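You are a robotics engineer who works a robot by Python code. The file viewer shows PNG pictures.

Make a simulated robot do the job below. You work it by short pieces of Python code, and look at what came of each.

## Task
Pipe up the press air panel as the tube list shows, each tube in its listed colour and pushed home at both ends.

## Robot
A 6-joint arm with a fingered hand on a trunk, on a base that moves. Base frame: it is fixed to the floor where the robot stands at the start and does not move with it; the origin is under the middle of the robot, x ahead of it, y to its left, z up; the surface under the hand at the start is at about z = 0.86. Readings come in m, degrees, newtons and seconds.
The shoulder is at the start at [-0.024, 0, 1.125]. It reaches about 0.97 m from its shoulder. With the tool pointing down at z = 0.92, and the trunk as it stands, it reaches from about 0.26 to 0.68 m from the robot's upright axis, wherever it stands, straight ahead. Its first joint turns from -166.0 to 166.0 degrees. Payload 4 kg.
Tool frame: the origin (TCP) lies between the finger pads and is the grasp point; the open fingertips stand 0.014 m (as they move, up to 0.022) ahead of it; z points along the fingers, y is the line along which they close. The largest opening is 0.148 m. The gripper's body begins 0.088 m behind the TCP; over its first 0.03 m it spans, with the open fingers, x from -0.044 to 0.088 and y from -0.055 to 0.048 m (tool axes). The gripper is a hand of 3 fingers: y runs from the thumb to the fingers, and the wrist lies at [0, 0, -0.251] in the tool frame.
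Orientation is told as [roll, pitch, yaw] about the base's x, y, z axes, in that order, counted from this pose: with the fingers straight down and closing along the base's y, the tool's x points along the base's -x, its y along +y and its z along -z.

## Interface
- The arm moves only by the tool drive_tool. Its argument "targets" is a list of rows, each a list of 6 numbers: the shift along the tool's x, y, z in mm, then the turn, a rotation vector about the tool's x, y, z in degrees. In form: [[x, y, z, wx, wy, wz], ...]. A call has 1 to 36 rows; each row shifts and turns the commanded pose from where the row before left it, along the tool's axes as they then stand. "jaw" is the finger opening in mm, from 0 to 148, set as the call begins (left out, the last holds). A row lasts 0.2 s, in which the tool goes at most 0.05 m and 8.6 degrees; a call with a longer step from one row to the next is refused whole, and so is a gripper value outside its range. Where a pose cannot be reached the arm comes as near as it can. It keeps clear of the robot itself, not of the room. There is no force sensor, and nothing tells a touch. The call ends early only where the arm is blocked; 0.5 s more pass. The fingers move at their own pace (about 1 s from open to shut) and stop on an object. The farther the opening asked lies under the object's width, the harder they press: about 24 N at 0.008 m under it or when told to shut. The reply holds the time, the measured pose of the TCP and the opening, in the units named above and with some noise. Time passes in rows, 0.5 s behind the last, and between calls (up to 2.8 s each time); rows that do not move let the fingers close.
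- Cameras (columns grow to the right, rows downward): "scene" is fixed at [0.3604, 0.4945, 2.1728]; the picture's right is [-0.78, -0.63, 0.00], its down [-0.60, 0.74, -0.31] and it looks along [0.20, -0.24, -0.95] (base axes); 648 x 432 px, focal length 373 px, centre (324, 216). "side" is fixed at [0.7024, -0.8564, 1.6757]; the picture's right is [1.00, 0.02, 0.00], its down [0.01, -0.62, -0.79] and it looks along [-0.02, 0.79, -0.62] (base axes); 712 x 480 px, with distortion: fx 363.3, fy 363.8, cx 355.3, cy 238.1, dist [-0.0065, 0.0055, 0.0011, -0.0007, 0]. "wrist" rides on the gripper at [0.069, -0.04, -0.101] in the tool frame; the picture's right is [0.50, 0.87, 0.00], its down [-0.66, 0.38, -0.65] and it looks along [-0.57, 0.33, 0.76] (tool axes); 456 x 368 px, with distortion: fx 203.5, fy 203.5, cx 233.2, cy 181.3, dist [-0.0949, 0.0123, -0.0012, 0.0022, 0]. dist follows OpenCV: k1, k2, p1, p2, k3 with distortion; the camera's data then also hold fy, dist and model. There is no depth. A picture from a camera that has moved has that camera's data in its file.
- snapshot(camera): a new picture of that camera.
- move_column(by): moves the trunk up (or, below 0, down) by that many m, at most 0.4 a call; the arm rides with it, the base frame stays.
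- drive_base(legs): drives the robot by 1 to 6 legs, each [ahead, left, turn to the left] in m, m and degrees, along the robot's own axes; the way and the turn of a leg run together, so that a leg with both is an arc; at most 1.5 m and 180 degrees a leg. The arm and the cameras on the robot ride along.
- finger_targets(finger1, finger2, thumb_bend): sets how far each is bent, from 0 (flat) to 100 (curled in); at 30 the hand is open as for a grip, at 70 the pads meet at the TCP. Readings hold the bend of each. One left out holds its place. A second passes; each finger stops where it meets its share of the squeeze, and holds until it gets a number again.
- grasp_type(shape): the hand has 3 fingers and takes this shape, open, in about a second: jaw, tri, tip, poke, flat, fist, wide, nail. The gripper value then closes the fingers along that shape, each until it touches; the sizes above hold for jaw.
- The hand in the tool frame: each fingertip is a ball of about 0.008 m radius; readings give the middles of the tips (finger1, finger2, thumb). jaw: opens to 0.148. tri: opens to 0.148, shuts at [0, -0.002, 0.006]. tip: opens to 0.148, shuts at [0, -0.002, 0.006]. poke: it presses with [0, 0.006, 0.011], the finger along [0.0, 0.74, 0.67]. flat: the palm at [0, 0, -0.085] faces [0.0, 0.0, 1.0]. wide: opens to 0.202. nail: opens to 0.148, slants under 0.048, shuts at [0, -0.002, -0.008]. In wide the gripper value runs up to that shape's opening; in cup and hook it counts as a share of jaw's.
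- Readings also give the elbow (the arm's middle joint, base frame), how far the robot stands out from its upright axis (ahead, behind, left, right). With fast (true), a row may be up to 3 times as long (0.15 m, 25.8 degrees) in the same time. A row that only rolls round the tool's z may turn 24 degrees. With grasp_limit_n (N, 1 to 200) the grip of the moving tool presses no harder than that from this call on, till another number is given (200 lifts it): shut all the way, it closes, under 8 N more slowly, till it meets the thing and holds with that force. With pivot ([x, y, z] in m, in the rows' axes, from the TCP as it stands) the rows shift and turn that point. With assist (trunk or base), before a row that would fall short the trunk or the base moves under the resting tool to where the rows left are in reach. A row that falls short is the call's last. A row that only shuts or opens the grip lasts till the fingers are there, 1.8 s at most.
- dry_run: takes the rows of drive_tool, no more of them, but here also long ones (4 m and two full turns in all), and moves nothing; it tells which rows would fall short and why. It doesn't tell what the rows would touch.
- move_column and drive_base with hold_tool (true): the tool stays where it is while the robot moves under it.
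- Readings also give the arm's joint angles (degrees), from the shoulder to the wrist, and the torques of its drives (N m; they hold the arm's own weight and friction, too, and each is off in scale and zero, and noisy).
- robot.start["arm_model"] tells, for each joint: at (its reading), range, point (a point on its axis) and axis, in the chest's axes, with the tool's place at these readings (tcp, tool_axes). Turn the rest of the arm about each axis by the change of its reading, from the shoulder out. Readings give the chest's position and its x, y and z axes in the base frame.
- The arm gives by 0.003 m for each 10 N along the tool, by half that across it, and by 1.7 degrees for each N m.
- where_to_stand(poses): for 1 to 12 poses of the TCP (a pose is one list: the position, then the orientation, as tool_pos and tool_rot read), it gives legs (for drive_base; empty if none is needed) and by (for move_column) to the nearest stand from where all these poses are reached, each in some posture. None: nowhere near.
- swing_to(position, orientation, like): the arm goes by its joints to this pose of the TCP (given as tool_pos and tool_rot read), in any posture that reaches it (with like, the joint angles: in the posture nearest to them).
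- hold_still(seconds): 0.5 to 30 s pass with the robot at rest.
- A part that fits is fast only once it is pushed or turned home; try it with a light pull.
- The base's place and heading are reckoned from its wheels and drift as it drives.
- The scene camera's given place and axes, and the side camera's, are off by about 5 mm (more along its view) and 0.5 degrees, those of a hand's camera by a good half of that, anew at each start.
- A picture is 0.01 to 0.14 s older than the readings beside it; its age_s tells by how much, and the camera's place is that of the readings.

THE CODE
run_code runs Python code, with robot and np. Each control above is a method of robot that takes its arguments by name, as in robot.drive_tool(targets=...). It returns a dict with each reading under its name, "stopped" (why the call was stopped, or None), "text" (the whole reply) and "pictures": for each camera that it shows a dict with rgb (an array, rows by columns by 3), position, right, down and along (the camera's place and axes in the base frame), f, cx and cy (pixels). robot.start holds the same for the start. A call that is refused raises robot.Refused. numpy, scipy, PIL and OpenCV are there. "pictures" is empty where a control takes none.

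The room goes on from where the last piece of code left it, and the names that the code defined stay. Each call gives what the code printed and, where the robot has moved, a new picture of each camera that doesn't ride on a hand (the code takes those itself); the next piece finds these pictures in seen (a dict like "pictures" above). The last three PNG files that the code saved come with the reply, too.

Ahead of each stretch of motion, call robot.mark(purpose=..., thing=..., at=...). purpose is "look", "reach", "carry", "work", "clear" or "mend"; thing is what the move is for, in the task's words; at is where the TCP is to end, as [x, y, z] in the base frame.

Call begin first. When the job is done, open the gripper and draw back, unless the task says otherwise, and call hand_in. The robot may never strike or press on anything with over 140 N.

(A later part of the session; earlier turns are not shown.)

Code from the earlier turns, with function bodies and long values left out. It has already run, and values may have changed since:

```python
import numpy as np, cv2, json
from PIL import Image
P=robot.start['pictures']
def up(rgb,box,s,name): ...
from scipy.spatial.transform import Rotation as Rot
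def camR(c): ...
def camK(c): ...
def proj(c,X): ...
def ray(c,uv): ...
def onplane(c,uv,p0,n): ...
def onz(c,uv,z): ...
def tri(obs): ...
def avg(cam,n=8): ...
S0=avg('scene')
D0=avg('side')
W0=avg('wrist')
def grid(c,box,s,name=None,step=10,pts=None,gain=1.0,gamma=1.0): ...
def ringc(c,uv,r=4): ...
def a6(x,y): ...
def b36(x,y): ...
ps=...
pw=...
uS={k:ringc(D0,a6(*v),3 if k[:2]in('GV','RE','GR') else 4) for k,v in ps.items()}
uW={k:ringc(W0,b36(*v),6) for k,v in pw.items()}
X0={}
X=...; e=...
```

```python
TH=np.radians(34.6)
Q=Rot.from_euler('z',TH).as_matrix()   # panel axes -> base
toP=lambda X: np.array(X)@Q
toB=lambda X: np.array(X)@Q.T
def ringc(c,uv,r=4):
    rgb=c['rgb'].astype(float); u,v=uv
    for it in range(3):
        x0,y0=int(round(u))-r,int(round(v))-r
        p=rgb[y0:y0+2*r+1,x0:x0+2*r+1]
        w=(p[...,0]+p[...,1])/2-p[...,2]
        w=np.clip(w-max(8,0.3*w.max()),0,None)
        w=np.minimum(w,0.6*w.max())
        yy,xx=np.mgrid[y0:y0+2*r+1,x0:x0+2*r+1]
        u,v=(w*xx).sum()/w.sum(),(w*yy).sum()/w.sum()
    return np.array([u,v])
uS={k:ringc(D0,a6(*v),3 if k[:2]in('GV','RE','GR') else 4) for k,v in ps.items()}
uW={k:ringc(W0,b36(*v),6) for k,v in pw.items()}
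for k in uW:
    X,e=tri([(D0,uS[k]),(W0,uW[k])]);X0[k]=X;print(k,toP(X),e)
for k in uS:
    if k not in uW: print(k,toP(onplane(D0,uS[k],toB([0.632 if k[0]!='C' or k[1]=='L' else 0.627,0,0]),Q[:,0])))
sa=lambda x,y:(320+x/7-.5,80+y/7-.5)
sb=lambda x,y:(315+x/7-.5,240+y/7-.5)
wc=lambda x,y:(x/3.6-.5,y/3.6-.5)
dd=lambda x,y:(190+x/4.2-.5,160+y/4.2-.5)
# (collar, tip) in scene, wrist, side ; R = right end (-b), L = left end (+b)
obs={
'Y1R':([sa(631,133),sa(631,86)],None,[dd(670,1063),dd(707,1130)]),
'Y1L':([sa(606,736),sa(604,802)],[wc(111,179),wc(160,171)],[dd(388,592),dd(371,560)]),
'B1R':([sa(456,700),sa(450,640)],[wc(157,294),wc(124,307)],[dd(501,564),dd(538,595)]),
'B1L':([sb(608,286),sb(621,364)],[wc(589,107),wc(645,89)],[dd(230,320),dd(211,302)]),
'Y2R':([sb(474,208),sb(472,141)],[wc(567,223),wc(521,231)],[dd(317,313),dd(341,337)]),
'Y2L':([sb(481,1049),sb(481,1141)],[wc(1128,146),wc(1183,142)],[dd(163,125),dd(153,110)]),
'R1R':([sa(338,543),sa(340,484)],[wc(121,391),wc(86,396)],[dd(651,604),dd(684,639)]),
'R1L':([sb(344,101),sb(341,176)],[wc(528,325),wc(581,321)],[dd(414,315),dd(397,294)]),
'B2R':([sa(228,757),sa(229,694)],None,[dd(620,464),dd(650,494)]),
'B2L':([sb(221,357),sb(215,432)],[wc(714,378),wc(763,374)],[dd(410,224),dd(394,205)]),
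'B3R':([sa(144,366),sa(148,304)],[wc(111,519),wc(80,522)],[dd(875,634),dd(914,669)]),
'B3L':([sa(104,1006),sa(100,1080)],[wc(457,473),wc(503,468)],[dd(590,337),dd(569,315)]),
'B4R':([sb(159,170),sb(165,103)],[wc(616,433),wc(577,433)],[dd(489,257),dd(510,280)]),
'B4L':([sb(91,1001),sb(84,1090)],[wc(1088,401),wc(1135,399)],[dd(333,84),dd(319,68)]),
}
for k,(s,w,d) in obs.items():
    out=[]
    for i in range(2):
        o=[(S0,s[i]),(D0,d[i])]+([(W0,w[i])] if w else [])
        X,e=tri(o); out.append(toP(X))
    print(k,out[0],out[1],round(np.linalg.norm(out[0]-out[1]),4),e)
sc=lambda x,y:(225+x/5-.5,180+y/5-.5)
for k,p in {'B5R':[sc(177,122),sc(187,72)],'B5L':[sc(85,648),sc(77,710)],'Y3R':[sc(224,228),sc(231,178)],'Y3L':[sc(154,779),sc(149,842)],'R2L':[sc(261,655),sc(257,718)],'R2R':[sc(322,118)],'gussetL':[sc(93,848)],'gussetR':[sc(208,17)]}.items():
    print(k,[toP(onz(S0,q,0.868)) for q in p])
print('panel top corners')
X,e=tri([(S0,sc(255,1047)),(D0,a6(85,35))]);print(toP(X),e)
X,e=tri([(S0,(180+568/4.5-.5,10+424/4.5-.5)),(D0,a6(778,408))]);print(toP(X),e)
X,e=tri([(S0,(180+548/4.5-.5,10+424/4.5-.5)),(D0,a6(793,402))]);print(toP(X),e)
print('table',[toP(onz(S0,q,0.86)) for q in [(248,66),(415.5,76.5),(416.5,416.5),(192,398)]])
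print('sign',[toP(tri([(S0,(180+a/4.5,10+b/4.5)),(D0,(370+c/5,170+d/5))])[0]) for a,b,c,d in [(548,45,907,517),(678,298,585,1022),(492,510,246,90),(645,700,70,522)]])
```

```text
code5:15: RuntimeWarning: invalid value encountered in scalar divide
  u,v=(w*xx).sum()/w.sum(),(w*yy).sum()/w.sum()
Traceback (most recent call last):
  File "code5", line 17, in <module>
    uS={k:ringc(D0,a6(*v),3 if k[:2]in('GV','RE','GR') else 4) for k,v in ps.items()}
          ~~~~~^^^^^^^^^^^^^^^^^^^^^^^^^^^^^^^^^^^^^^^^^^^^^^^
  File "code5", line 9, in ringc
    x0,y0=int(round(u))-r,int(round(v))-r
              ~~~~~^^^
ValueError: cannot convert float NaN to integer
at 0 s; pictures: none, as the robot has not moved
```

```python
def ringc(c,uv,r=4):
    rgb=c['rgb'].astype(float); u,v=uv
    for it in range(3):
        x0,y0=int(round(u))-r,int(round(v))-r
        p=rgb[y0:y0+2*r+1,x0:x0+2*r+1]
        w=(p[...,0]+p[...,1])/2-p[...,2]
        if w.max()<12: return np.array(uv,float)
        w=np.clip(w-max(4,0.3*w.max()),0,None)
        w=np.minimum(w,0.6*w.max())
        yy,xx=np.mgrid[y0:y0+2*r+1,x0:x0+2*r+1]
        u,v=(w*xx).sum()/w.sum(),(w*yy).sum()/w.sum()
    return np.array([u,v])
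uS={k:ringc(D0,a6(*v),3 if k[:2]in('GV','RE','GR') else 4) for k,v in ps.items()}
uW={k:ringc(W0,b36(*v),6) for k,v in pw.items()}
for k in uW:
    X,e=tri([(D0,uS[k]),(W0,uW[k])]);X0[k]=X;print(k,toP(X),e)
for k in uS:
    if k not in uW: print(k,toP(onplane(D0,uS[k],toB([0.632 if k[0]!='C' or k[1]=='L' else 0.627,0,0]),Q[:,0])))
sa=lambda x,y:(320+x/7-.5,80+y/7-.5)
sb=lambda x,y:(315+x/7-.5,240+y/7-.5)
wc=lambda x,y:(x/3.6-.5,y/3.6-.5)
dd=lambda x,y:(190+x/4.2-.5,160+y/4.2-.5)
obs={
'Y1R':([sa(631,133),sa(631,86)],None,[dd(670,1063),dd(707,1130)]),
'Y1L':([sa(606,736),sa(604,802)],[wc(111,179),wc(160,171)],[dd(388,592),dd(371,560)]),
'B1R':([sa(456,700),sa(450,640)],[wc(157,294),wc(124,307)],[dd(501,564),dd(538,595)]),
'B1L':([sb(608,286),sb(621,364)],[wc(589,107),wc(645,89)],[dd(230,320),dd(211,302)]),
'Y2R':([sb(474,208),sb(472,141)],[wc(567,223),wc(521,231)],[dd(317,313),dd(341,337)]),
'Y2L':([sb(481,1049),sb(481,1141)],[wc(1128,146),wc(1183,142)],[dd(163,125),dd(153,110)]),
'R1R':([sa(338,543),sa(340,484)],[wc(121,391),wc(86,396)],[dd(651,604),dd(684,639)]),
'R1L':([sb(344,101),sb(341,176)],[wc(528,325),wc(581,321)],[dd(414,315),dd(397,294)]),
'B2R':([sa(228,757),sa(229,694)],None,[dd(620,464),dd(650,494)]),
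'B2L':([sb(221,357),sb(215,432)],[wc(714,378),wc(763,374)],[dd(410,224),dd(394,205)]),
'B3R':([sa(144,366),sa(148,304)],[wc(111,519),wc(80,522)],[dd(875,634),dd(914,669)]),
'B3L':([sa(104,1006),sa(100,1080)],[wc(457,473),wc(503,468)],[dd(590,337),dd(569,315)]),
'B4R':([sb(159,170),sb(165,103)],[wc(616,433),wc(577,433)],[dd(489,257),dd(510,280)]),
'B4L':([sb(91,1001),sb(84,1090)],[wc(1088,401),wc(1135,399)],[dd(333,84),dd(319,68)]),
}
PL0={}
for k,(s,w,d) in obs.items():
    out=[]
    for i in range(2):
        o=[(S0,s[i]),(D0,d[i])]+([(W0,w[i])] if w else [])
        X,e=tri(o); out.append(toP(X))
    PL0[k]=out
    print(k,out[0],out[1],round(np.linalg.norm(out[0]-out[1]),4),e)
sc=lambda x,y:(225+x/5-.5,180+y/5-.5)
for k,p in {'B5R':[sc(177,122),sc(187,72)],'B5L':[sc(85,648),sc(77,710)],'Y3R':[sc(224,228),sc(231,178)],'Y3L':[sc(154,779),sc(149,842)],'R2L':[sc(261,655),sc(257,718)],'R2R':[sc(322,118)],'gussetL':[sc(93,848)],'gussetR':[sc(208,17)]}.items():
    print(k,[toP(onz(S0,q,0.868)) for q in p])
print('panel top corners')
X,e=tri([(S0,sc(255,1047)),(D0,a6(85,35))]);print(toP(X),e)
X,e=tri([(S0,(180+568/4.5-.5,10+424/4.5-.5)),(D0,a6(778,408))]);print(toP(X),e)
X,e=tri([(S0,(180+548/4.5-.5,10+424/4.5-.5)),(D0,a6(793,402))]);print(toP(X),e)
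print('table',[toP(onz(S0,q,0.86)) for q in [(248,66),(415.5,76.5),(416.5,416.5),(192,398)]])
print('sign',[toP(tri([(S0,(180+a/4.5,10+b/4.5)),(D0,(370+c/5,170+d/5))])[0]) for a,b,c,d in [(548,45,907,517),(678,298,585,1022),(492,510,246,90),(645,700,70,522)]])
```

```text
GR_UP [0.6333 0.2276 1.181 ] [array([-0.2,  0.4]), array([0.1, 0.8])]
GR_DN [0.6332 0.1271 1.1808] [array([-0.1,  0.2]), array([0. , 0.5])]
ER_OUT [ 0.6331 -0.028   1.1817] [array([-0.1,  0.2]), array([0. , 0.3])]
CL_IN [ 0.6336 -0.3036  1.182 ] [array([ 0.1, -0.1]), array([ 0. , -0.2])]
GV_P [0.6311 0.2046 1.0633] [array([-0.3,  0.4]), array([0. , 0.8])]
GV_A [0.6229 0.1565 1.0535] [array([ 1.8, -2.2]), array([-0.3, -4.6])]
GV_B [0.6317 0.1084 1.0624] [array([-0.1,  0.2]), array([0. , 0.4])]
EV_P [ 0.6319 -0.0054  1.0621] [array([-0.,  0.]), array([0. , 0.1])]
EV_A [ 0.6325 -0.0538  1.0614] [array([ 0., -0.]), array([-0., -0.])]
EV_B [ 0.6321 -0.1011  1.0621] [array([-0.,  0.]), array([0., 0.])]
REG [0.6317 0.2354 0.9413] [array([-0.1,  0.1]), array([-0. ,  0.3])]
M_IN [0.6313 0.0762 0.9423] [array([-0.1,  0.1]), array([0. , 0.2])]
M1 [0.6315 0.011  0.942 ] [array([-0.,  0.]), array([0., 0.])]
M2 [ 0.6317 -0.0538  0.9422] [array([ 0., -0.]), array([-0., -0.])]
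M3 [ 0.6318 -0.1189  0.942 ] [array([ 0.1, -0.1]), array([-0. , -0.1])]
M4 [ 0.6319 -0.1838  0.9421] [array([ 0.1, -0.1]), array([-0. , -0.2])]
ER_IN [ 0.632  -0.1209  1.1838]
CV_P [ 0.627  -0.2463  1.068 ]
CV_A [ 0.627  -0.298   1.0669]
PS [ 0.632  -0.3323  0.9398]
Y1R [ 0.2993 -0.7631  0.8637] [ 0.2983 -0.8006  0.8576] 0.038 [array([0.2, 0.1]), array([ 0.4, -0.1])]
Y1L [ 0.3118 -0.378   0.8722] [ 0.3136 -0.3401  0.8689] 0.038 [array([-0.3, -1. ]), array([ 0.3, -0.6]), array([ 0.9, -1.5])]
B1R [ 0.3919 -0.3944  0.8688] [ 0.3977 -0.4323  0.8668] 0.0384 [array([-0.1, -1.5]), array([-0.2, -0.7]), array([ 1.7, -1. ])]
B1L [ 0.3253 -0.0161  0.8703] [0.3196 0.0216 0.868 ] 0.0381 [array([-0.7, -1.4]), array([-0.2, -0.2]), array([ 1.5, -1.4])]
Y2R [ 0.392  -0.0495  0.8716] [ 0.395  -0.0855  0.8671] 0.0365 [array([-0.3, -1.6]), array([-0.4, -0.2]), array([ 1.8, -0.5])]
Y2L [0.3785 0.3355 0.87  ] [0.3782 0.3731 0.8691] 0.0376 [array([-0.7, -1.8]), array([-0.5,  0.3]), array([2.2, 0.1])]
R1R [ 0.4606 -0.4843  0.8676] [ 0.4612 -0.5226  0.8672] 0.0384 [array([ 0.1, -1.3]), array([-0.4, -0.6]), array([ 1.6, -0.5])]
R1L [ 0.459  -0.0993  0.8726] [ 0.4602 -0.0601  0.8702] 0.0393 [array([-0.2, -1.1]), array([-0.1, -0.3]), array([ 1.2, -0.7])]
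B2R [ 0.515  -0.3488  0.8634] [ 0.5173 -0.3874  0.8612] 0.0387 [array([-0.3, -0.2]), array([-0.5,  0.1])]
B2L [0.5149 0.0334 0.8699] [0.5157 0.071  0.8697] 0.0376 [array([-0.2, -1.2]), array([-0.3,  0. ]), array([ 1.2, -0.1])]
B3R [ 0.5759 -0.5894  0.8661] [ 0.5762 -0.6288  0.8673] 0.0394 [array([ 0. , -1.2]), array([-0.3, -0.6]), array([ 1.1, -0.7])]
B3L [ 0.5718 -0.2056  0.8707] [ 0.5726 -0.1656  0.8676] 0.0401 [array([-0.4, -1.2]), array([-0.4, -0.3]), array([ 1. , -0.7])]
B4R [ 0.5517 -0.0562  0.8714] [ 0.5518 -0.0918  0.8663] 0.0359 [array([-0.4, -1.2]), array([-0.8,  0.1]), array([1.1, 0.2])]
B4L [0.5589 0.3296 0.8652] [0.5589 0.3671 0.8673] 0.0375 [array([-0.8, -1.6]), array([-0.6,  0.3]), array([1.5, 0. ])]
B5R [array([ 0.853 , -0.2542,  0.868 ]), array([ 0.8508, -0.2945,  0.868 ])]
B5L [array([0.8649, 0.1288, 0.868 ]), array([0.8642, 0.1695, 0.868 ])]
Y3R [array([ 0.8079, -0.1752,  0.868 ]), array([ 0.8075, -0.2138,  0.868 ])]
Y3L [array([0.8065, 0.2093, 0.868 ]), array([0.8043, 0.2489, 0.868 ])]
R2L [array([0.7449, 0.1239, 0.868 ]), array([0.7427, 0.1651, 0.868 ])]
R2R [array([ 0.7458, -0.2659,  0.868 ])]
gussetL [array([0.8406, 0.2555, 0.868 ])]
gussetR [array([ 0.8408, -0.3402,  0.868 ])]
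panel top corners
[0.6778 0.3102 1.2978] [array([-2.1, -1.2]), array([-1.3,  0.1])]
[ 0.6794 -0.4086  1.295 ] [array([-1.1, -1. ]), array([-1.4,  0.6])]
[ 0.6907 -0.4068  1.295 ] [array([-0.8, -0.7]), array([-1. ,  0.4])]
table [array([ 0.9885, -0.8749,  0.86  ]), array([ 0.2755, -0.8776,  0.86  ]), array([0.2688, 0.4108, 0.86  ]), array([0.9832, 0.4145, 0.86  ])]
sign [array([ 0.7438, -0.8625,  1.1376]), array([ 0.6369, -0.8632,  0.8486]), array([ 0.7423, -0.4401,  1.1392]), array([ 0.6342, -0.4393,  0.8523])]
at 0 s; pictures: none, as the robot has not moved
```

```python
import time
AM=robot.start['arm_model']
JAT=np.array(AM['at']);JP=np.array(AM['point']);JA=np.array(AM['axis']);JR=np.array(AM['range'])
T0=np.array(AM['tcp']);TR0=np.array(AM['tool_axes']).T
U_,_,V_=np.linalg.svd(TR0);TR0=U_@V_
R0=np.diag([-1.,1,-1])
def rpy2R(r): return Rot.from_euler('xyz',r,degrees=True).as_matrix()@R0
def R2rpy(R): return Rot.from_matrix(R@R0).as_euler('xyz',degrees=True)
IDX=[0,1,3,4,5,6]
def rodr(a,t):
    K=np.array([[0,-a[2],a[1]],[a[2],0,-a[0]],[-a[1],a[0],0]]);return np.eye(3)+np.sin(t)*K+(1-np.cos(t))*K@K
def fk(q,ch,full=False):
    R=np.array(ch[1]);t=np.array(ch[0]);pts=[];axs=[]
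    for i in IDX:
        a=JA[i]/np.linalg.norm(JA[i])
        pts.append(R@JP[i]+t);axs.append(R@a)
        Ri=rodr(a,np.radians(q[i]-JAT[i]))
        t=t+R@(JP[i]-Ri@JP[i]);R=R@Ri
    if full: return R@T0+t,R@TR0,np.array(pts),np.array(axs)
    return R@T0+t,R@TR0
def chest(r):
    C=np.array(r['chest axes']).T;U,_,V=np.linalg.svd(C);return np.array(r['chest position']),U@V
def ik(p,R,q0,ch,lim=True):
    q=np.array(q0,float)
    for it in range(60):
        x,Rx,pts,axs=fk(q,ch,True)
        e=np.r_[p-x,0.3*Rot.from_matrix(R@Rx.T).as_rotvec()]
        if np.linalg.norm(e)<2e-5:break
        J=np.vstack([np.cross(axs,x-pts).T,0.3*axs.T])
        dq=np.degrees(J.T@np.linalg.solve(J@J.T+1e-4*np.eye(6),e))
        dq*=min(1,20/np.abs(dq).max())
        q[IDX]+=dq
        if lim:q=np.clip(q,JR[:,0],JR[:,1])
    return q,np.linalg.norm(e)
ST=robot.start
CH=chest(ST)
print(fk(ST['joint angles'],CH))
def gripR(az,psi,tilt,pitch=0):
    # tool orientation in panel axes: plug azimuth az (deg, 0 = into panel), plug azimuth in tool psi, tilt toward the plug tip
    d=np.array([np.cos(np.radians(psi)),np.sin(np.radians(psi)),0]);z=np.array([0,0,1.])
    t=np.radians(tilt)
    dt=np.cos(t)*d+np.sin(t)*z; ut=-(np.cos(t)*z-np.sin(t)*d)
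    Mt=np.c_[dt,np.cross(ut,dt),ut]
    Mw=Rot.from_euler('ZY',[az,-pitch],degrees=True).as_matrix()
    return Mw@Mt.T
for psi in(180,120):
  print('psi',psi)
  for nm,p,az in [('REG',(0.615,0.235,0.942),0),('M3',(0.615,-0.119,0.942),0),('PS',(0.615,-0.33,0.942),0),('GRUP',(0.615,0.228,1.182),0),('EROUT',(0.615,-0.028,1.182),0),('CLIN',(0.615,-0.3,1.182),0)]+[(k,(v[0]*.7+v[1]*.3),90 if k[-1]=='L' else -90) for k,v in PL0.items()]:
    q0=np.array([-35,30,0,90,0,60,(-87 if psi==180 else -27)-az])
    q,e=ik(toB(p),Q@gripR(az,psi,28),q0,CH,False)
    print(nm,np.round(q,0),round(e,4))
a=robot.snapshot(camera='wrist')['pictures']['wrist']['rgb'].astype(float);b=robot.snapshot(camera='wrist')['pictures']['wrist']['rgb'].astype(float)
print(np.std(a-b))
grid(D0,(170,10,280,120),9,'a.png')
```

```text
(array([0.2492, 0.3409, 1.3385]), array([[-1.    , -0.0003,  0.0014],
       [-0.0003,  1.    ,  0.0018],
       [-0.0014,  0.0018, -1.    ]]))
psi 180
REG [-58.  39.   0.  90. -41.  26. -34.] 0.0
M3 [ -21.   33.    0.   97.   15.   17. -118.] 0.0
PS [  -1.   44.    0.   74.   27.   34. -144.] 0.0
GRUP [-61.  25.   0.  73. -22.  54. -57.] 0.0
EROUT [-32.  16.   0.  84.  -3.  47. -92.] 0.0
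CLIN [  -4.   30.    0.   59.   16.   61. -126.] 0.0
Y1R [ 30.  75.   0.  26. -11.  48. -59.] 0.0196
Y1L [  22.   48.    0.   80.   19.   70. -247.] 0.0
B1R [  2.  38.   0. 102. -57.  27.  15.] 0.0
B1L [ -13.   27.    0.  131.   45.   35. -244.] 0.0
Y2R [-40.  32.   0. 122. -58.  40.  57.] 0.0
Y2L [ -63.   37.    0.  115.   58.   21. -207.] 0.0
R1R [  5.  51.   0.  74. -38.  36. -10.] 0.0
R1L [ -10.   39.    0.   99.   31.   52. -228.] 0.0
B2R [ -9.  48.   0.  82. -44.  39.   8.] 0.0
B2L [ -25.   42.    0.   95.   34.   47. -215.] 0.0
B3R [  5.  72.   0.  27. -23.  55. -31.] 0.0505
B3L [  -6.   59.    0.   54.   24.   75. -219.] 0.0
B4R [-38.  46.   0.  87. -43.  52.  34.] 0.0
B4L [ -54.   53.    0.   75.   31.   42. -184.] 0.0
psi 120
REG [-58.  39.   0.  90. -41.  26.  26.] 0.0
M3 [-21.  33.   0.  97.  15.  17. -58.] 0.0
PS [ -1.  44.   0.  74.  27.  34. -84.] 0.0
GRUP [-61.  25.   0.  73. -22.  54.   3.] 0.0
EROUT [-32.  16.   0.  84.  -3.  47. -32.] 0.0
CLIN [ -4.  30.   0.  59.  16.  61. -66.] 0.0
Y1R [ 30.  75.   0.  26. -11.  48.   1.] 0.0196
Y1L [  22.   48.    0.   80.   19.   70. -187.] 0.0
B1R [  2.  38.   0. 102. -57.  27.  75.] 0.0
B1L [ -13.   27.    0.  131.   45.   35. -184.] 0.0
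Y2R [-40.  31.   0. 122. -58.  40. 117.] 0.0
Y2L [ -63.   37.    0.  115.   58.   21. -147.] 0.0
R1R [  5.  51.   0.  74. -38.  36.  50.] 0.0
R1L [ -10.   39.    0.   99.   31.   52. -168.] 0.0
B2R [ -9.  48.   0.  82. -44.  39.  68.] 0.0
B2L [ -25.   42.    0.   95.   34.   47. -155.] 0.0
B3R [  5.  72.   0.  27. -23.  55.  29.] 0.0505
B3L [  -6.   59.    0.   54.   24.   75. -159.] 0.0
B4R [-38.  46.   0.  87. -43.  52.  94.] 0.0
B4L [ -54.   53.    0.   75.   31.   42. -124.] 0.0
1.3918250263190326
at 0 s; pictures: a.png
```

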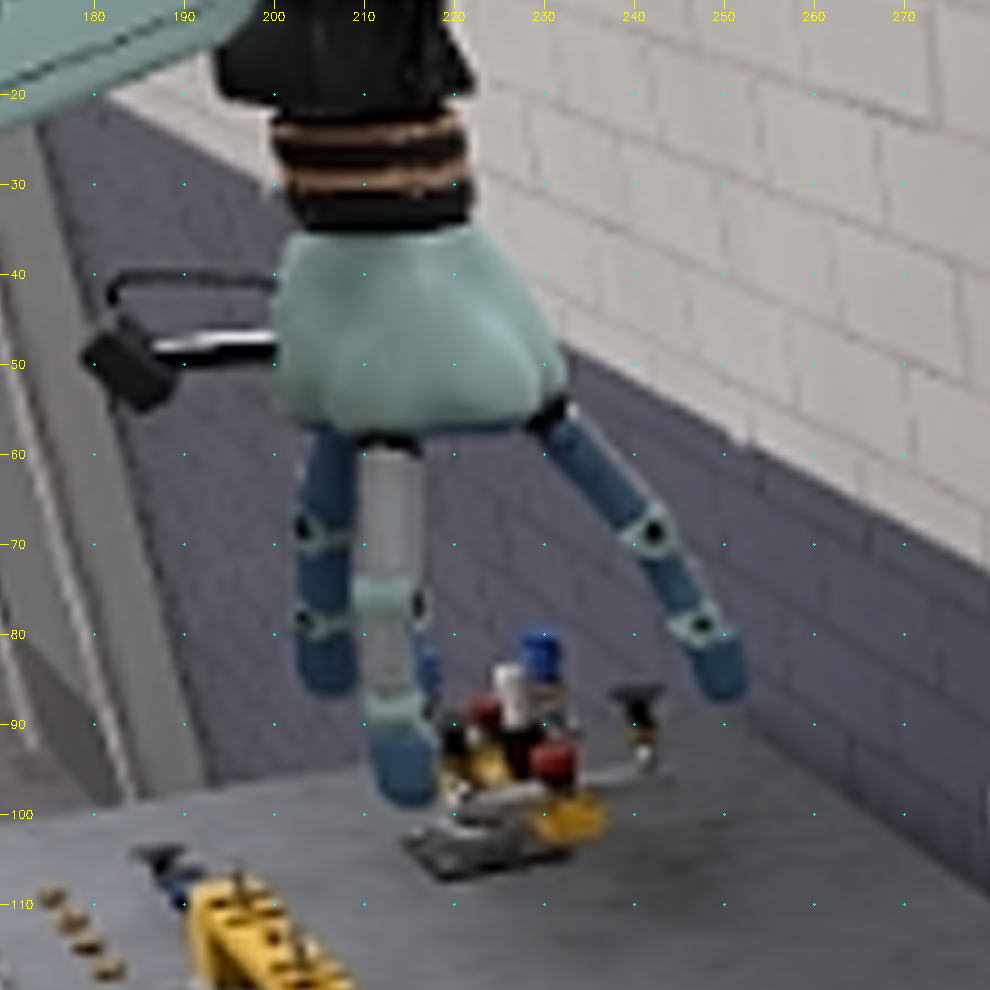

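```python
from scipy.spatial.transform import Slerp
from scipy.interpolate import PchipInterpolator
LAST=dict(ST); LOG=[]; DB={}
CMD=[np.array([0.2497,0.341,1.338]),rpy2R([0,0,0])]   # commanded pose, base frame
def meas(r=None):
    r=r or LAST
    return np.array(r['tool_pos']),rpy2R(r['tool_rot'])
def note_r(r,quiet=False):
    global LAST
    LAST={k:v for k,v in r.items() if k!='pictures'};LOG.append(LAST)
    p,R=meas()
    if not quiet:
        print('t',r['time'],'stop',r['stopped'],'P',toP(p),'err mm',np.round(toP(p-CMD[0])*1e3,1),'deg',np.round(toP(np.degrees(Rot.from_matrix(R@CMD[1].T).as_rotvec())),2),'open',r['opening'],'bend',r['bend'],'q',r['joint angles'])
    return r
def path_poses(wps,v=0.045,w=7.5,ease=2,start=None,blend=0.03):
    # wps: list of (p,R) in panel axes; returns sampled base-frame poses along a corner-rounded path with eased speed
    s0=start or CMD
    ps=[s0[0]]+[toB(p) for p,R in wps];Rs=[s0[1]]+[Q@R for p,R in wps]
    vs=np.broadcast_to(v,(len(wps),))
    cost=[max(np.linalg.norm(ps[i+1]-ps[i])/vs[i],np.degrees(Rot.from_matrix(Rs[i+1]@Rs[i].T).magnitude())/w,1e-3) for i in range(len(wps))]
    s=np.r_[0,np.cumsum(cost)];L=s[-1];ps=np.array(ps)
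    sl=Slerp(s,Rot.from_matrix(np.array(Rs)))
    if L<=1.0: ts=np.array([L])
    else:
        e=min(ease,L*0.999); T=L+e; n=int(np.ceil(T-1e-6)); tt=np.arange(1,n+1)*T/n
        ts=np.where(tt<e,tt**2/(2*e),np.where(tt>T-e,L-(T-tt)**2/(2*e),tt-e/2))
    out=[]
    for t in ts:
        t=min(max(t,0),L); h=min(0.7 if blend else 0,t,L-t)
        u=np.clip(t+np.linspace(-h,h,7),0,L)
        p=np.array([np.interp(u,s,ps[:,k]).mean() for k in range(3)])
        out.append((p,sl(u).mean().as_matrix()))
    return out
def rows_of(poses,start=None):
    p,R=start or CMD;rows=[]
    for p2,R2 in poses:
        rows.append([float(x) for x in np.r_[R.T@(p2-p)*1e3,np.degrees(Rot.from_matrix(R.T@R2).as_rotvec())]]);p,R=p2,R2
    return rows
def sim(poses,show=True):
    q=np.array(LAST['joint angles']);ch=chest(LAST);qs=[];es=[]
    for p,R in poses:
        q,e=ik(p,R,q,ch);qs.append(q);es.append(e)
    qs=np.array(qs);dq=np.abs(np.diff(np.vstack([LAST['joint angles'],qs]),axis=0)).max(0)
    if show: print('n',len(poses),'maxerr',round(max(es),4),'qmin',np.round(qs.min(0)),'qmax',np.round(qs.max(0)),'dq',np.round(dq))
    return qs,np.array(es)
def go(wps,v=0.045,w=7.5,ease=2,check=True,quiet=False,**kw):
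    global CMD
    poses=path_poses(wps,v,w,ease)
    if check:
        qs,es=sim(poses,False)
        if es.max()>0.003: sim(poses); raise Exception('out of reach in model')
    while poses:
        part,poses=poses[:36],poses[36:]
        r=robot.drive_tool(targets=rows_of(part),**kw)
        CMD=[part[-1][0].copy(),part[-1][1].copy()]
        note_r(r,quiet and not r['stopped'])
        if r['stopped']:
            print(r['text']);CMD=list(meas());break
    return r
def cmdP(): return toP(CMD[0]),Q.T@CMD[1]
def mark(purpose,thing,p): robot.mark(purpose=purpose,thing=thing,at=[round(float(x),4) for x in toB(p)])
def shot(name,n=4):
    c=avg('wrist',n);c['r']=LAST;DB[name]=c;return c
W0['r']=LAST;DB['start']=W0
Rg=gripR(90,120,25)
tgt=np.array([0.548,0.325,0.945])
poses=path_poses([(tgt,Rg)]);sim(poses)
print(robot.dry_run(targets=rows_of(poses))['text'])
mark('reach','blue tube, left plug',[0.548,0.343,0.875])
r=go([(tgt,Rg)],jaw=40)
print(r['text'])
c=shot('h1');grid(c,(0,0,456,368),2.6,'a.png',step=20)
p,R=meas();print(R.T@(c['position']-p), camR(c)@R)
```

```text
n 13 maxerr 0.0 qmin [ -58.    6.    0.   71.   -6.   47. -116.] qmax [-55.  44.   0.  89.  24.  99. -34.] dq [0. 6. 0. 5. 4. 8. 9.]
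would fall short: row 3 (row 3: the arm would meet the robot's body; short by 0.016 m and 2.0 degrees; another posture of the arm reaches the last pose; with assist the robot looks for a place from which the rows are in reach)
fingertips at the last pose, as now bent (base frame): [[0.198, 0.534, 0.939], [0.263, 0.657, 0.969], [0.336, 0.551, 0.909]]
t 3.1 stop None P [0.5473 0.3242 0.9432] err mm [-0.7 -0.8 -1.8] deg [0.01 0.   0.18] open 0.0395 bend [59.0, 59.0, 59.0] q [-55.1, 43.6, 0.0, 78.9, 23.9, 46.9, -116.0]
time: 3.1
tool_pos: [0.2664, 0.5776, 0.9432]
tool_rot: [22.0, -12.2, 62.4]
opening: 0.0395
shape: jaw
bend: [59.0, 59.0, 59.0]
fingertips: [[0.0245, 0.0145, 0.0053], [-0.0237, 0.0134, 0.0065], [0.0003, -0.028, 0.0064]]
joint angles: [-55.1, 43.6, 0.0, 78.9, 23.9, 46.9, -116.0]
joint torques: [-1.62, -21.1, -1.25, -6.54, 0.39, -0.1, 0.12]
elbow: [0.1671, 0.2363, 1.3463]
joints allow a turn about the tool's z of: [280.0, -50.0]
trunk travel left (down, up): [-0.275, 0.042]
robot x, y, heading: [0.0001, 0.0021, -0.2]
stands out: [0.389, 0.278, 0.628, 0.26]
chest position: [-0.0538, 0.0, 1.1304]
chest axes: [[0.9912, 0.0, -0.1322], [0.0, 1.0, 0.0], [0.1322, 0.0, 0.9912]]
[ 0.0702 -0.0382 -0.1013] [[ 0.4998  0.8662 -0.001 ]
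 [-0.6549  0.3771 -0.6549]
 [-0.5669  0.328   0.7557]]
at 3 s; pictures: scene, side, a.png
```

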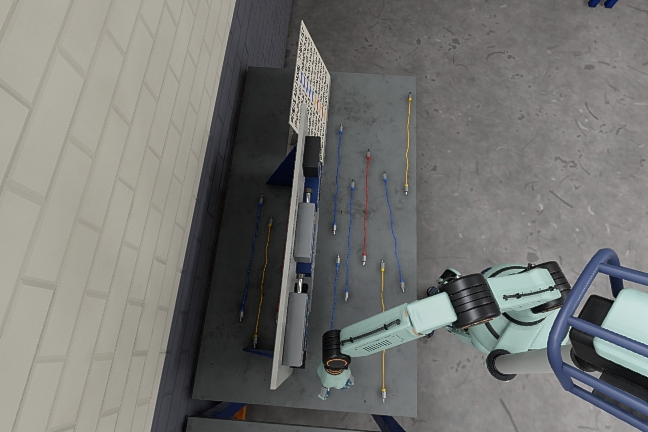

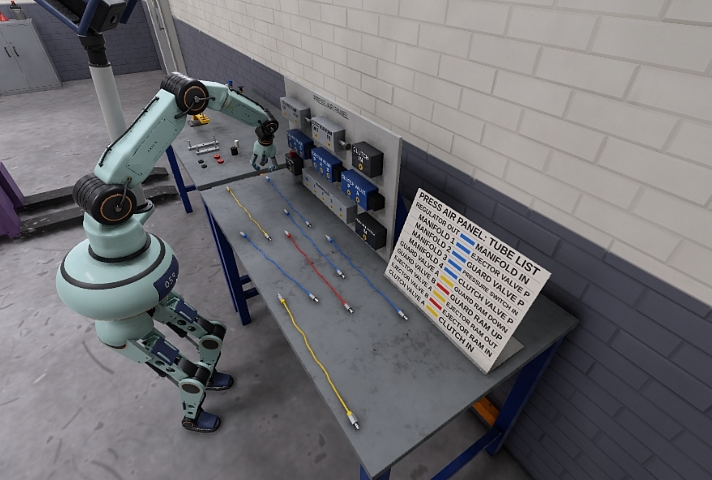

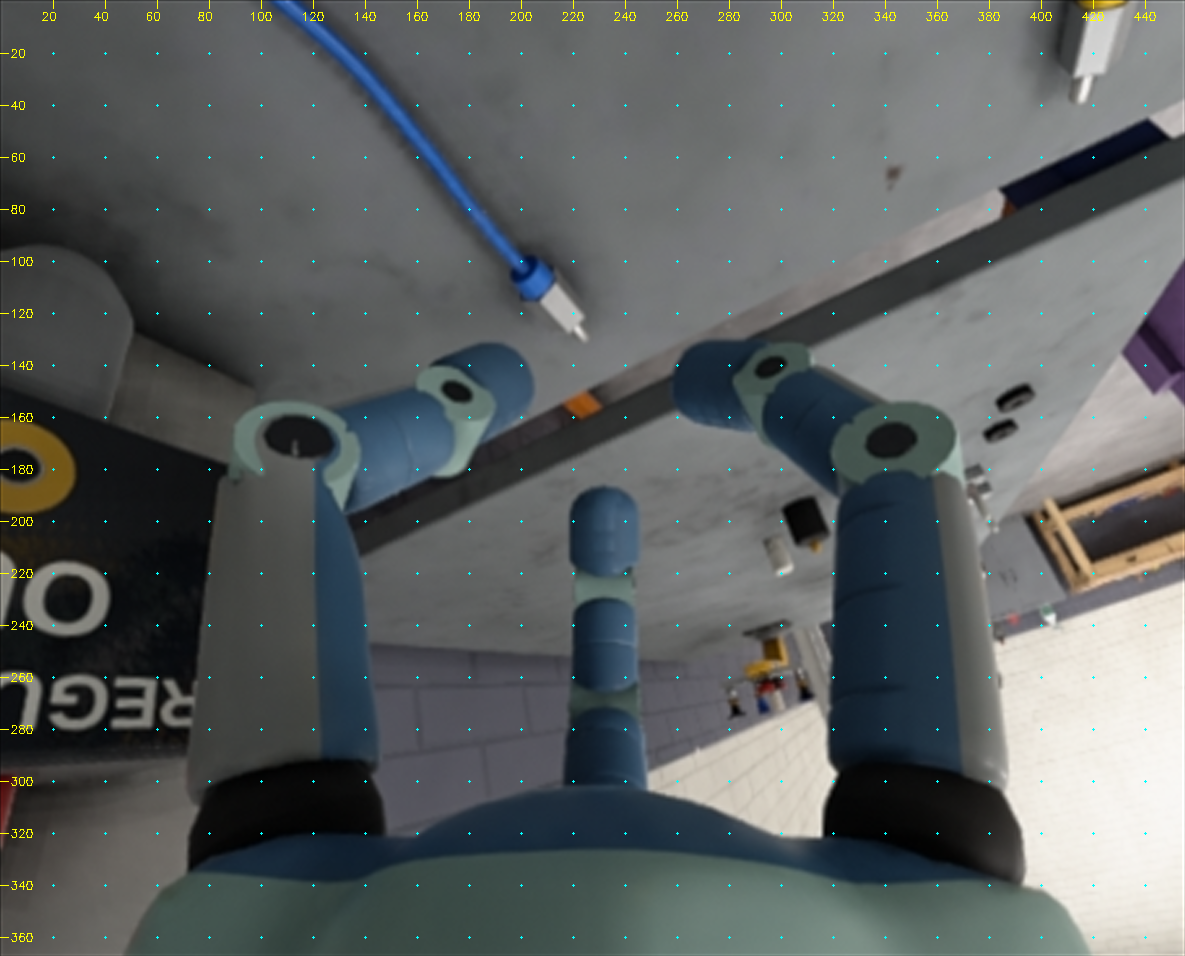

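```python
c=DB['h1']=shot('h1',12)
grid(c,(185,85,245,145),16,'a.png',step=5)
grid(c,(395,0,445,50),18,'b.png',step=5)
def toolcam(c):
    p,R=meas(c['r']);t=dict(c);t['position']=R.T@(c['position']-p)
    for k in('right','down','along'):t[k]=R.T@c[k]
    return t
tc=toolcam(c);tc0=toolcam(W0)
print(tc0['position'],tc['position'])
print('tips px',proj(tc,c['r']['fingertips']))
f=lambda x,y:(x/2.6-.5,y/2.6-.5)
for nm,uv,az,off in [('th PIP',f(298,437),270,0.010),('th DIP',f(457,391),270,0.009),('f1 PIP',f(891,440),30,-0.010),('f1 DIP',f(770,367),30,-0.009)]:
    e=np.array([np.cos(np.radians(az)),np.sin(np.radians(az)),0]);n=np.array([-e[1],e[0],0])
    X=onplane(tc,uv,n*off,n);print(nm,X@e,X[2])
grid(seen['side'] if 'seen' in globals() else D0,(230,110,310,190),11,'c.png')
```

```text
[ 0.0707 -0.0404 -0.1003] [ 0.0702 -0.0382 -0.1013]
tips px [[270.4813 148.4713]
 [230.1392 195.1367]
 [190.7627 147.2653]]
th PIP 0.05464428196664525 -0.042880827920976285
th DIP 0.03627001580987968 -0.015115228100335915
f1 PIP 0.05414271921961342 -0.043451564786752196
f1 DIP 0.04342543256077826 -0.01236575392442607
at 3 s; pictures: a.png, b.png, c.png
```

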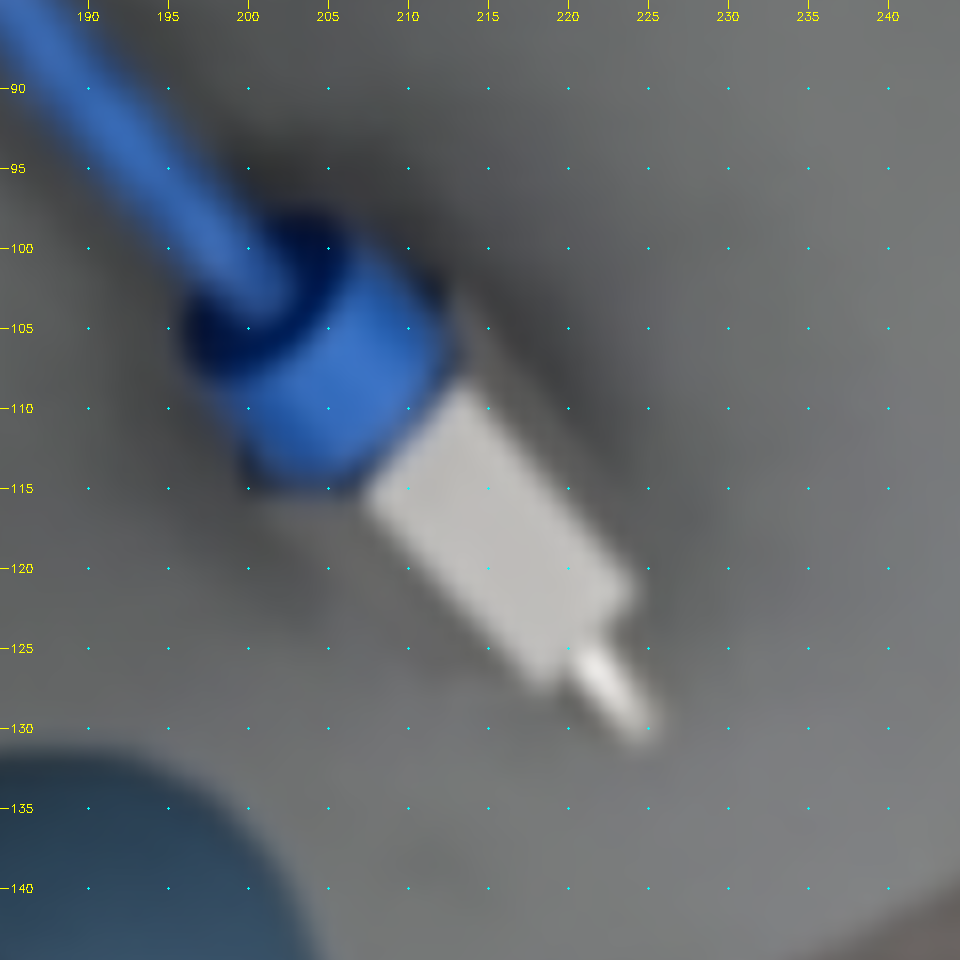

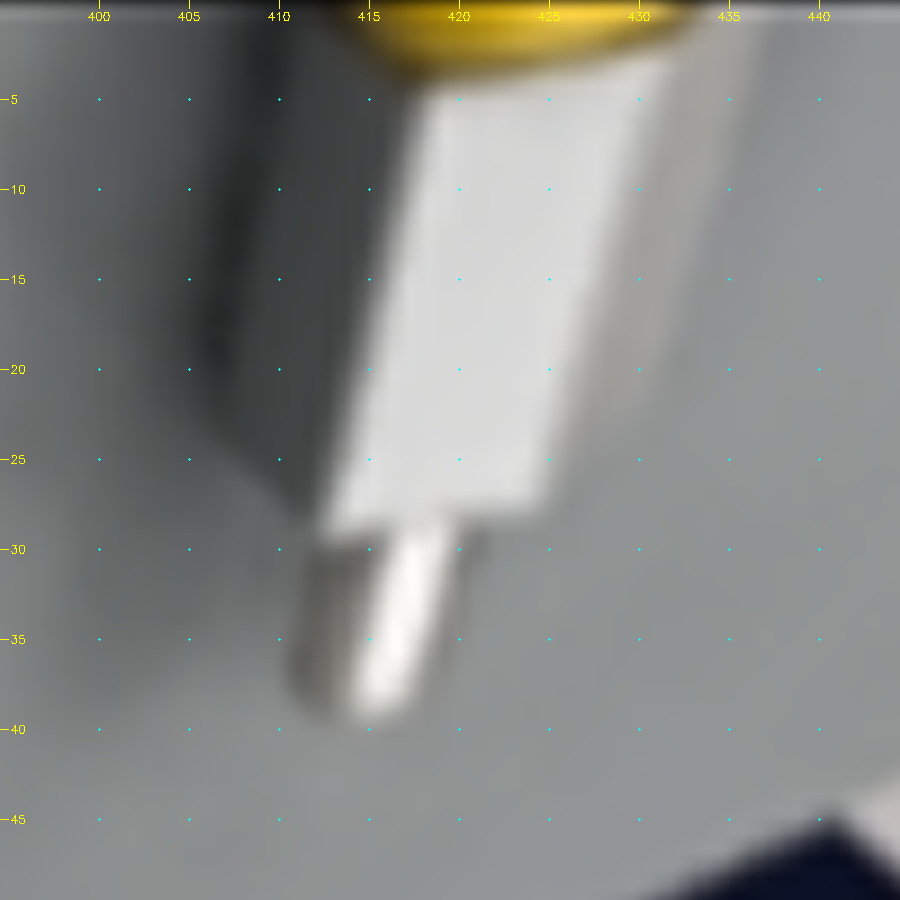

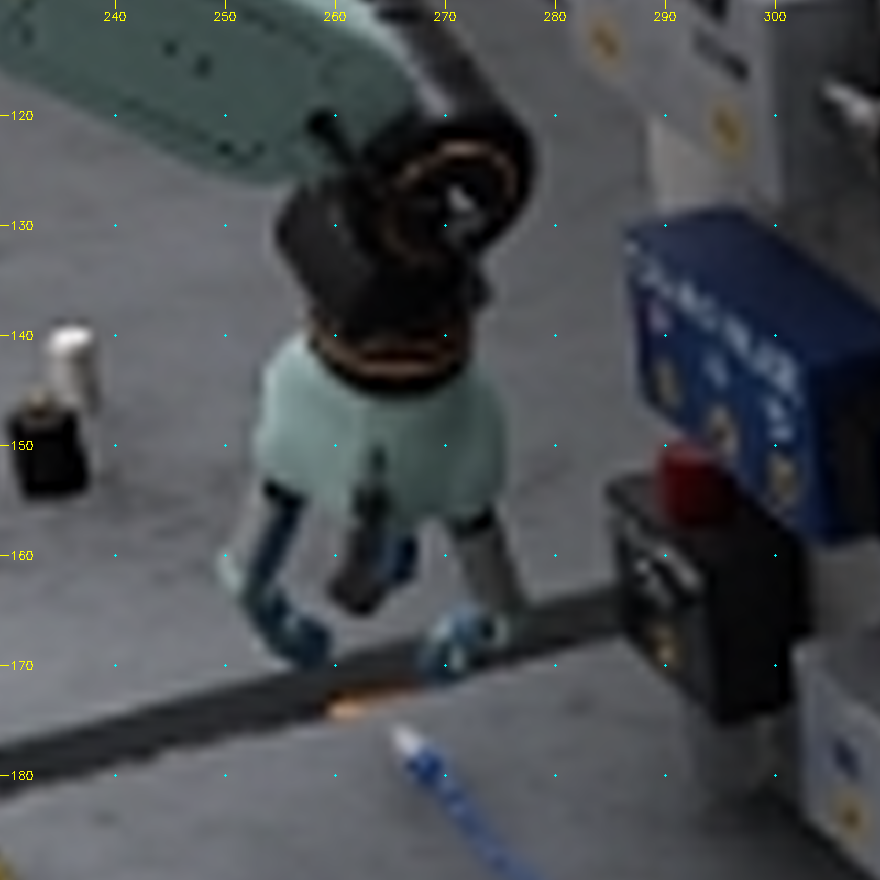

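```python
c=DB['h1']
za=lambda x,y:(185+x/16-.5,85+y/16-.5); zb=lambda x,y:(395+x/18-.5,y/18-.5)
def darkc(c,uv,r=5):
    g=c['rgb'].astype(float).mean(2);u,v=[int(round(x)) for x in uv]
    p=g[v-r:v+r+1,u-r:u+r+1];w=np.median(p)-p;w=np.clip(w-0.4*w.max(),0,None);yy,xx=np.mgrid[v-r:v+r+1,u-r:u+r+1]
    return np.array([(w*xx).sum(),(w*yy).sum()])/w.sum()
sp=[(W0,darkc(W0,wc(1166,231))),(c,darkc(c,(343,66),8)),(S0,darkc(S0,sb(349,1129),3))]
X,e=tri(sp[:2]);print('spot',toP(X),e); X,e=tri(sp);print('spot',toP(X),e)
X,e=tri([(W0,uW['REG']),(c,(6,178))]);print('REG',toP(X),e)
for zt in(0.875,):
    print('top face blue',[toP(onz(c,za(*q),zt)) for q in[(362,497),(465,380),(638,590),(540,697)]])
    print('top face yellow',[toP(onz(c,zb(*q),zt)) for q in[(425,88),(680,50),(543,512),(322,545)]])
print('axis pts: collar rear centre, stem tip',[toP(onz(c,za(*q),0.8675)) for q in[(268,297),(647,733)]],toP(onz(c,zb(355,690),0.8675)))
print('collar rear width',np.linalg.norm(onz(c,za(190,365),0.8675)-onz(c,za(335,215),0.8675)))
print('stem w',np.linalg.norm(onz(c,zb(292,640),0.8675)-onz(c,zb(462,640),0.8675)))
print('tube w',np.linalg.norm(onz(c,za(95,165),0.864)-onz(c,za(150,110),0.864)))
fp=lambda cam,uv,a=0.633:toP(onplane(cam,uv,toB([a,0,0]),Q[:,0]))
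for nm,qs in{'CL':[(495,447),(492,540),(604,520),(601,646)],'ER':[(251,290),(382,370),(385,492)],'CV':[(428,618),(583,728),(580,842)],'EV':[(248,477),(372,573),(374,672)],'M':[(194,598),(460,824),(463,921),(200,688)],'PS':[(513,890),(631,990),(629,1080)],'REG':[(91,504),(150,545),(155,633)]}.items():
    print(nm,[fp(D0,a6(*q))[1:] for q in qs])
grid(c,(0,90,110,310),5,'a.png',gamma=0.7)
```

```text
spot [0.4374 0.37   0.8627] [array([0.7, 0.8]), array([ 1.3, -3.1])]
spot [0.436  0.376  0.8573] [array([ 2.3, -0.4]), array([ 0.1, -2.2]), array([-0.5, -1.4])]
REG [0.6297 0.2381 0.9429] [array([ 1.1, -0.1]), array([-7.4, -2.3])]
top face blue [array([0.5603, 0.3361, 0.875 ]), array([0.5516, 0.3327, 0.875 ]), array([0.5521, 0.3522, 0.875 ]), array([0.561, 0.356, 0.875])]
top face yellow [array([0.3905, 0.3375, 0.875 ]), array([0.3799, 0.3416, 0.875 ]), array([0.3792, 0.3612, 0.875 ]), array([0.3896, 0.3572, 0.875 ])]
axis pts: collar rear centre, stem tip [array([0.5594, 0.3276, 0.8675]), array([0.5605, 0.3712, 0.8675])] [0.3791 0.3746 0.8675]
collar rear width 0.012143450362304695
stem w 0.010325910649889634
tube w 0.00432717480022805
CL [array([-0.26  ,  1.2352]), array([-0.2567,  1.1846]), array([-0.3523,  1.2337]), array([-0.3526,  1.1688])]
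ER [array([-0.0064,  1.2356]), array([-0.1519,  1.2377]), array([-0.15  ,  1.1691])]
CV [array([-0.1916,  1.112 ]), array([-0.3393,  1.1169]), array([-0.3388,  1.0489])]
EV [array([0.0168, 1.1142]), array([-0.1316,  1.1134]), array([-0.1288,  1.0492])]
M [array([0.114 , 0.9909]), array([-0.2208,  0.995 ]), array([-0.2222,  0.9281]), array([0.1191, 0.9199])]
PS [array([-0.2757,  0.9816]), array([-0.3876,  0.9841]), array([-0.3891,  0.9243])]
REG [array([0.277 , 0.9946]), array([0.1783, 1.0031]), array([0.1871, 0.9316])]
at 3 s; pictures: a.png
```

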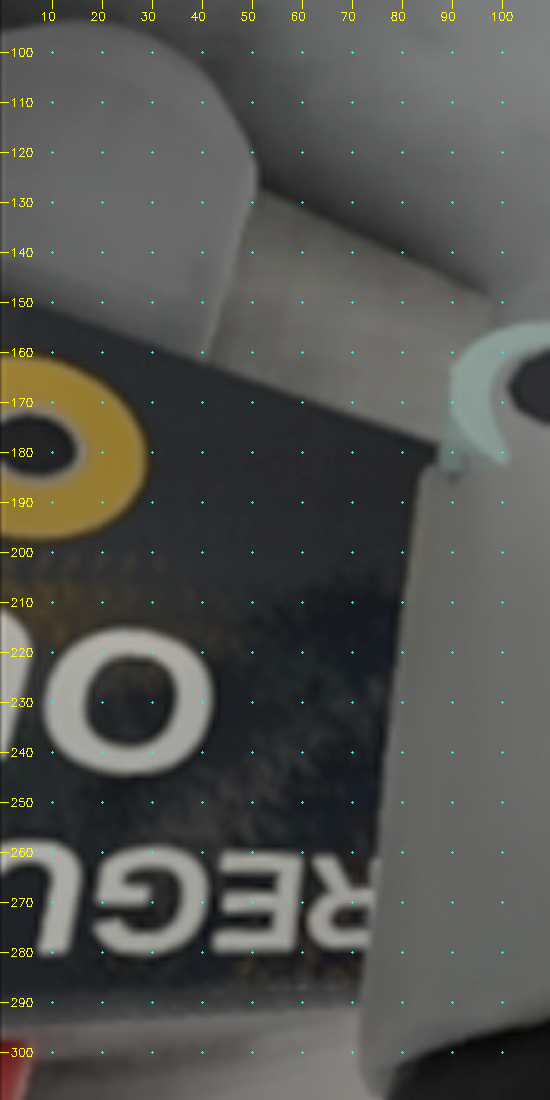

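```python
def ball_outline(cam,C,r,n=90):
    v=np.array(C)-cam['position'];d=np.linalg.norm(v);v/=d
    e1=np.cross(v,[0.1,0.2,1.]);e1/=np.linalg.norm(e1);e2=np.cross(v,e1)
    t=np.linspace(0,2*np.pi,n,endpoint=False)
    return proj(cam,C-v*r*r/d+r*np.sqrt(1-(r/d)**2)*(np.outer(np.cos(t),e1)+np.outer(np.sin(t),e2)))
def over(c,box,s,curves,name=None,step=10,gamma=1.0,cols=None,dots=False):
    im=grid(c,box,s,None,step,gamma=gamma);box=[int(round(b)) for b in box]
    for i,cv in enumerate(curves):
        pts=((np.array(cv)-box[:2]+.5)*s)
        if np.abs(pts).max()>1e4: continue
        col=(255,0,255) if cols is None else cols[i]
        if dots or len(pts)==1:
            for p in pts: cv2.circle(im,(int(p[0]),int(p[1])),1,col,-1)
        else: cv2.polylines(im,[np.round(pts*16).astype(np.int32)],False,col,1,cv2.LINE_AA,4)
    if name: Image.fromarray(im).save(name)
    return im
AZF=np.radians([30,150,270])
def tipsr(r): return np.c_[r*np.cos(AZF),r*np.sin(AZF),np.full(3,0.006)]
TC=dict(tc);TC['position']=np.array([0.0693,-0.04,-0.101])
over(c,(160,120,310,230),8,[ball_outline(TC,x,0.008) for x in tipsr(0.028)],'a.png',dots=True)
i1=over(W0,(60,80,130,150),6,[ball_outline(TC,x,0.008) for x in tipsr(0.082)],dots=True)
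i2=over(W0,(335,80,405,150),6,[ball_outline(TC,x,0.008) for x in tipsr(0.082)],dots=True)
i3=over(W0,(198,215,268,285),6,[ball_outline(TC,x,0.008) for x in tipsr(0.082)],dots=True)
Image.fromarray(np.hstack([i1,i3,i2])).save('b.png')
print(toP(c['position']), toP(CMD[0]+CMD[1]@TC['position']), toP(meas()[0]+meas()[1]@TC['position']))
p,R=fk(LAST['joint angles'],chest(LAST));print(toP(p),toP(p+R@TC['position']))
```

```text
[0.506  0.2194 1.0062] [0.508  0.2195 1.0073] [0.5076 0.2186 1.0054]
[0.5475 0.3237 0.9445] [0.5078 0.2181 1.0067]
at 3 s; pictures: a.png, b.png
```

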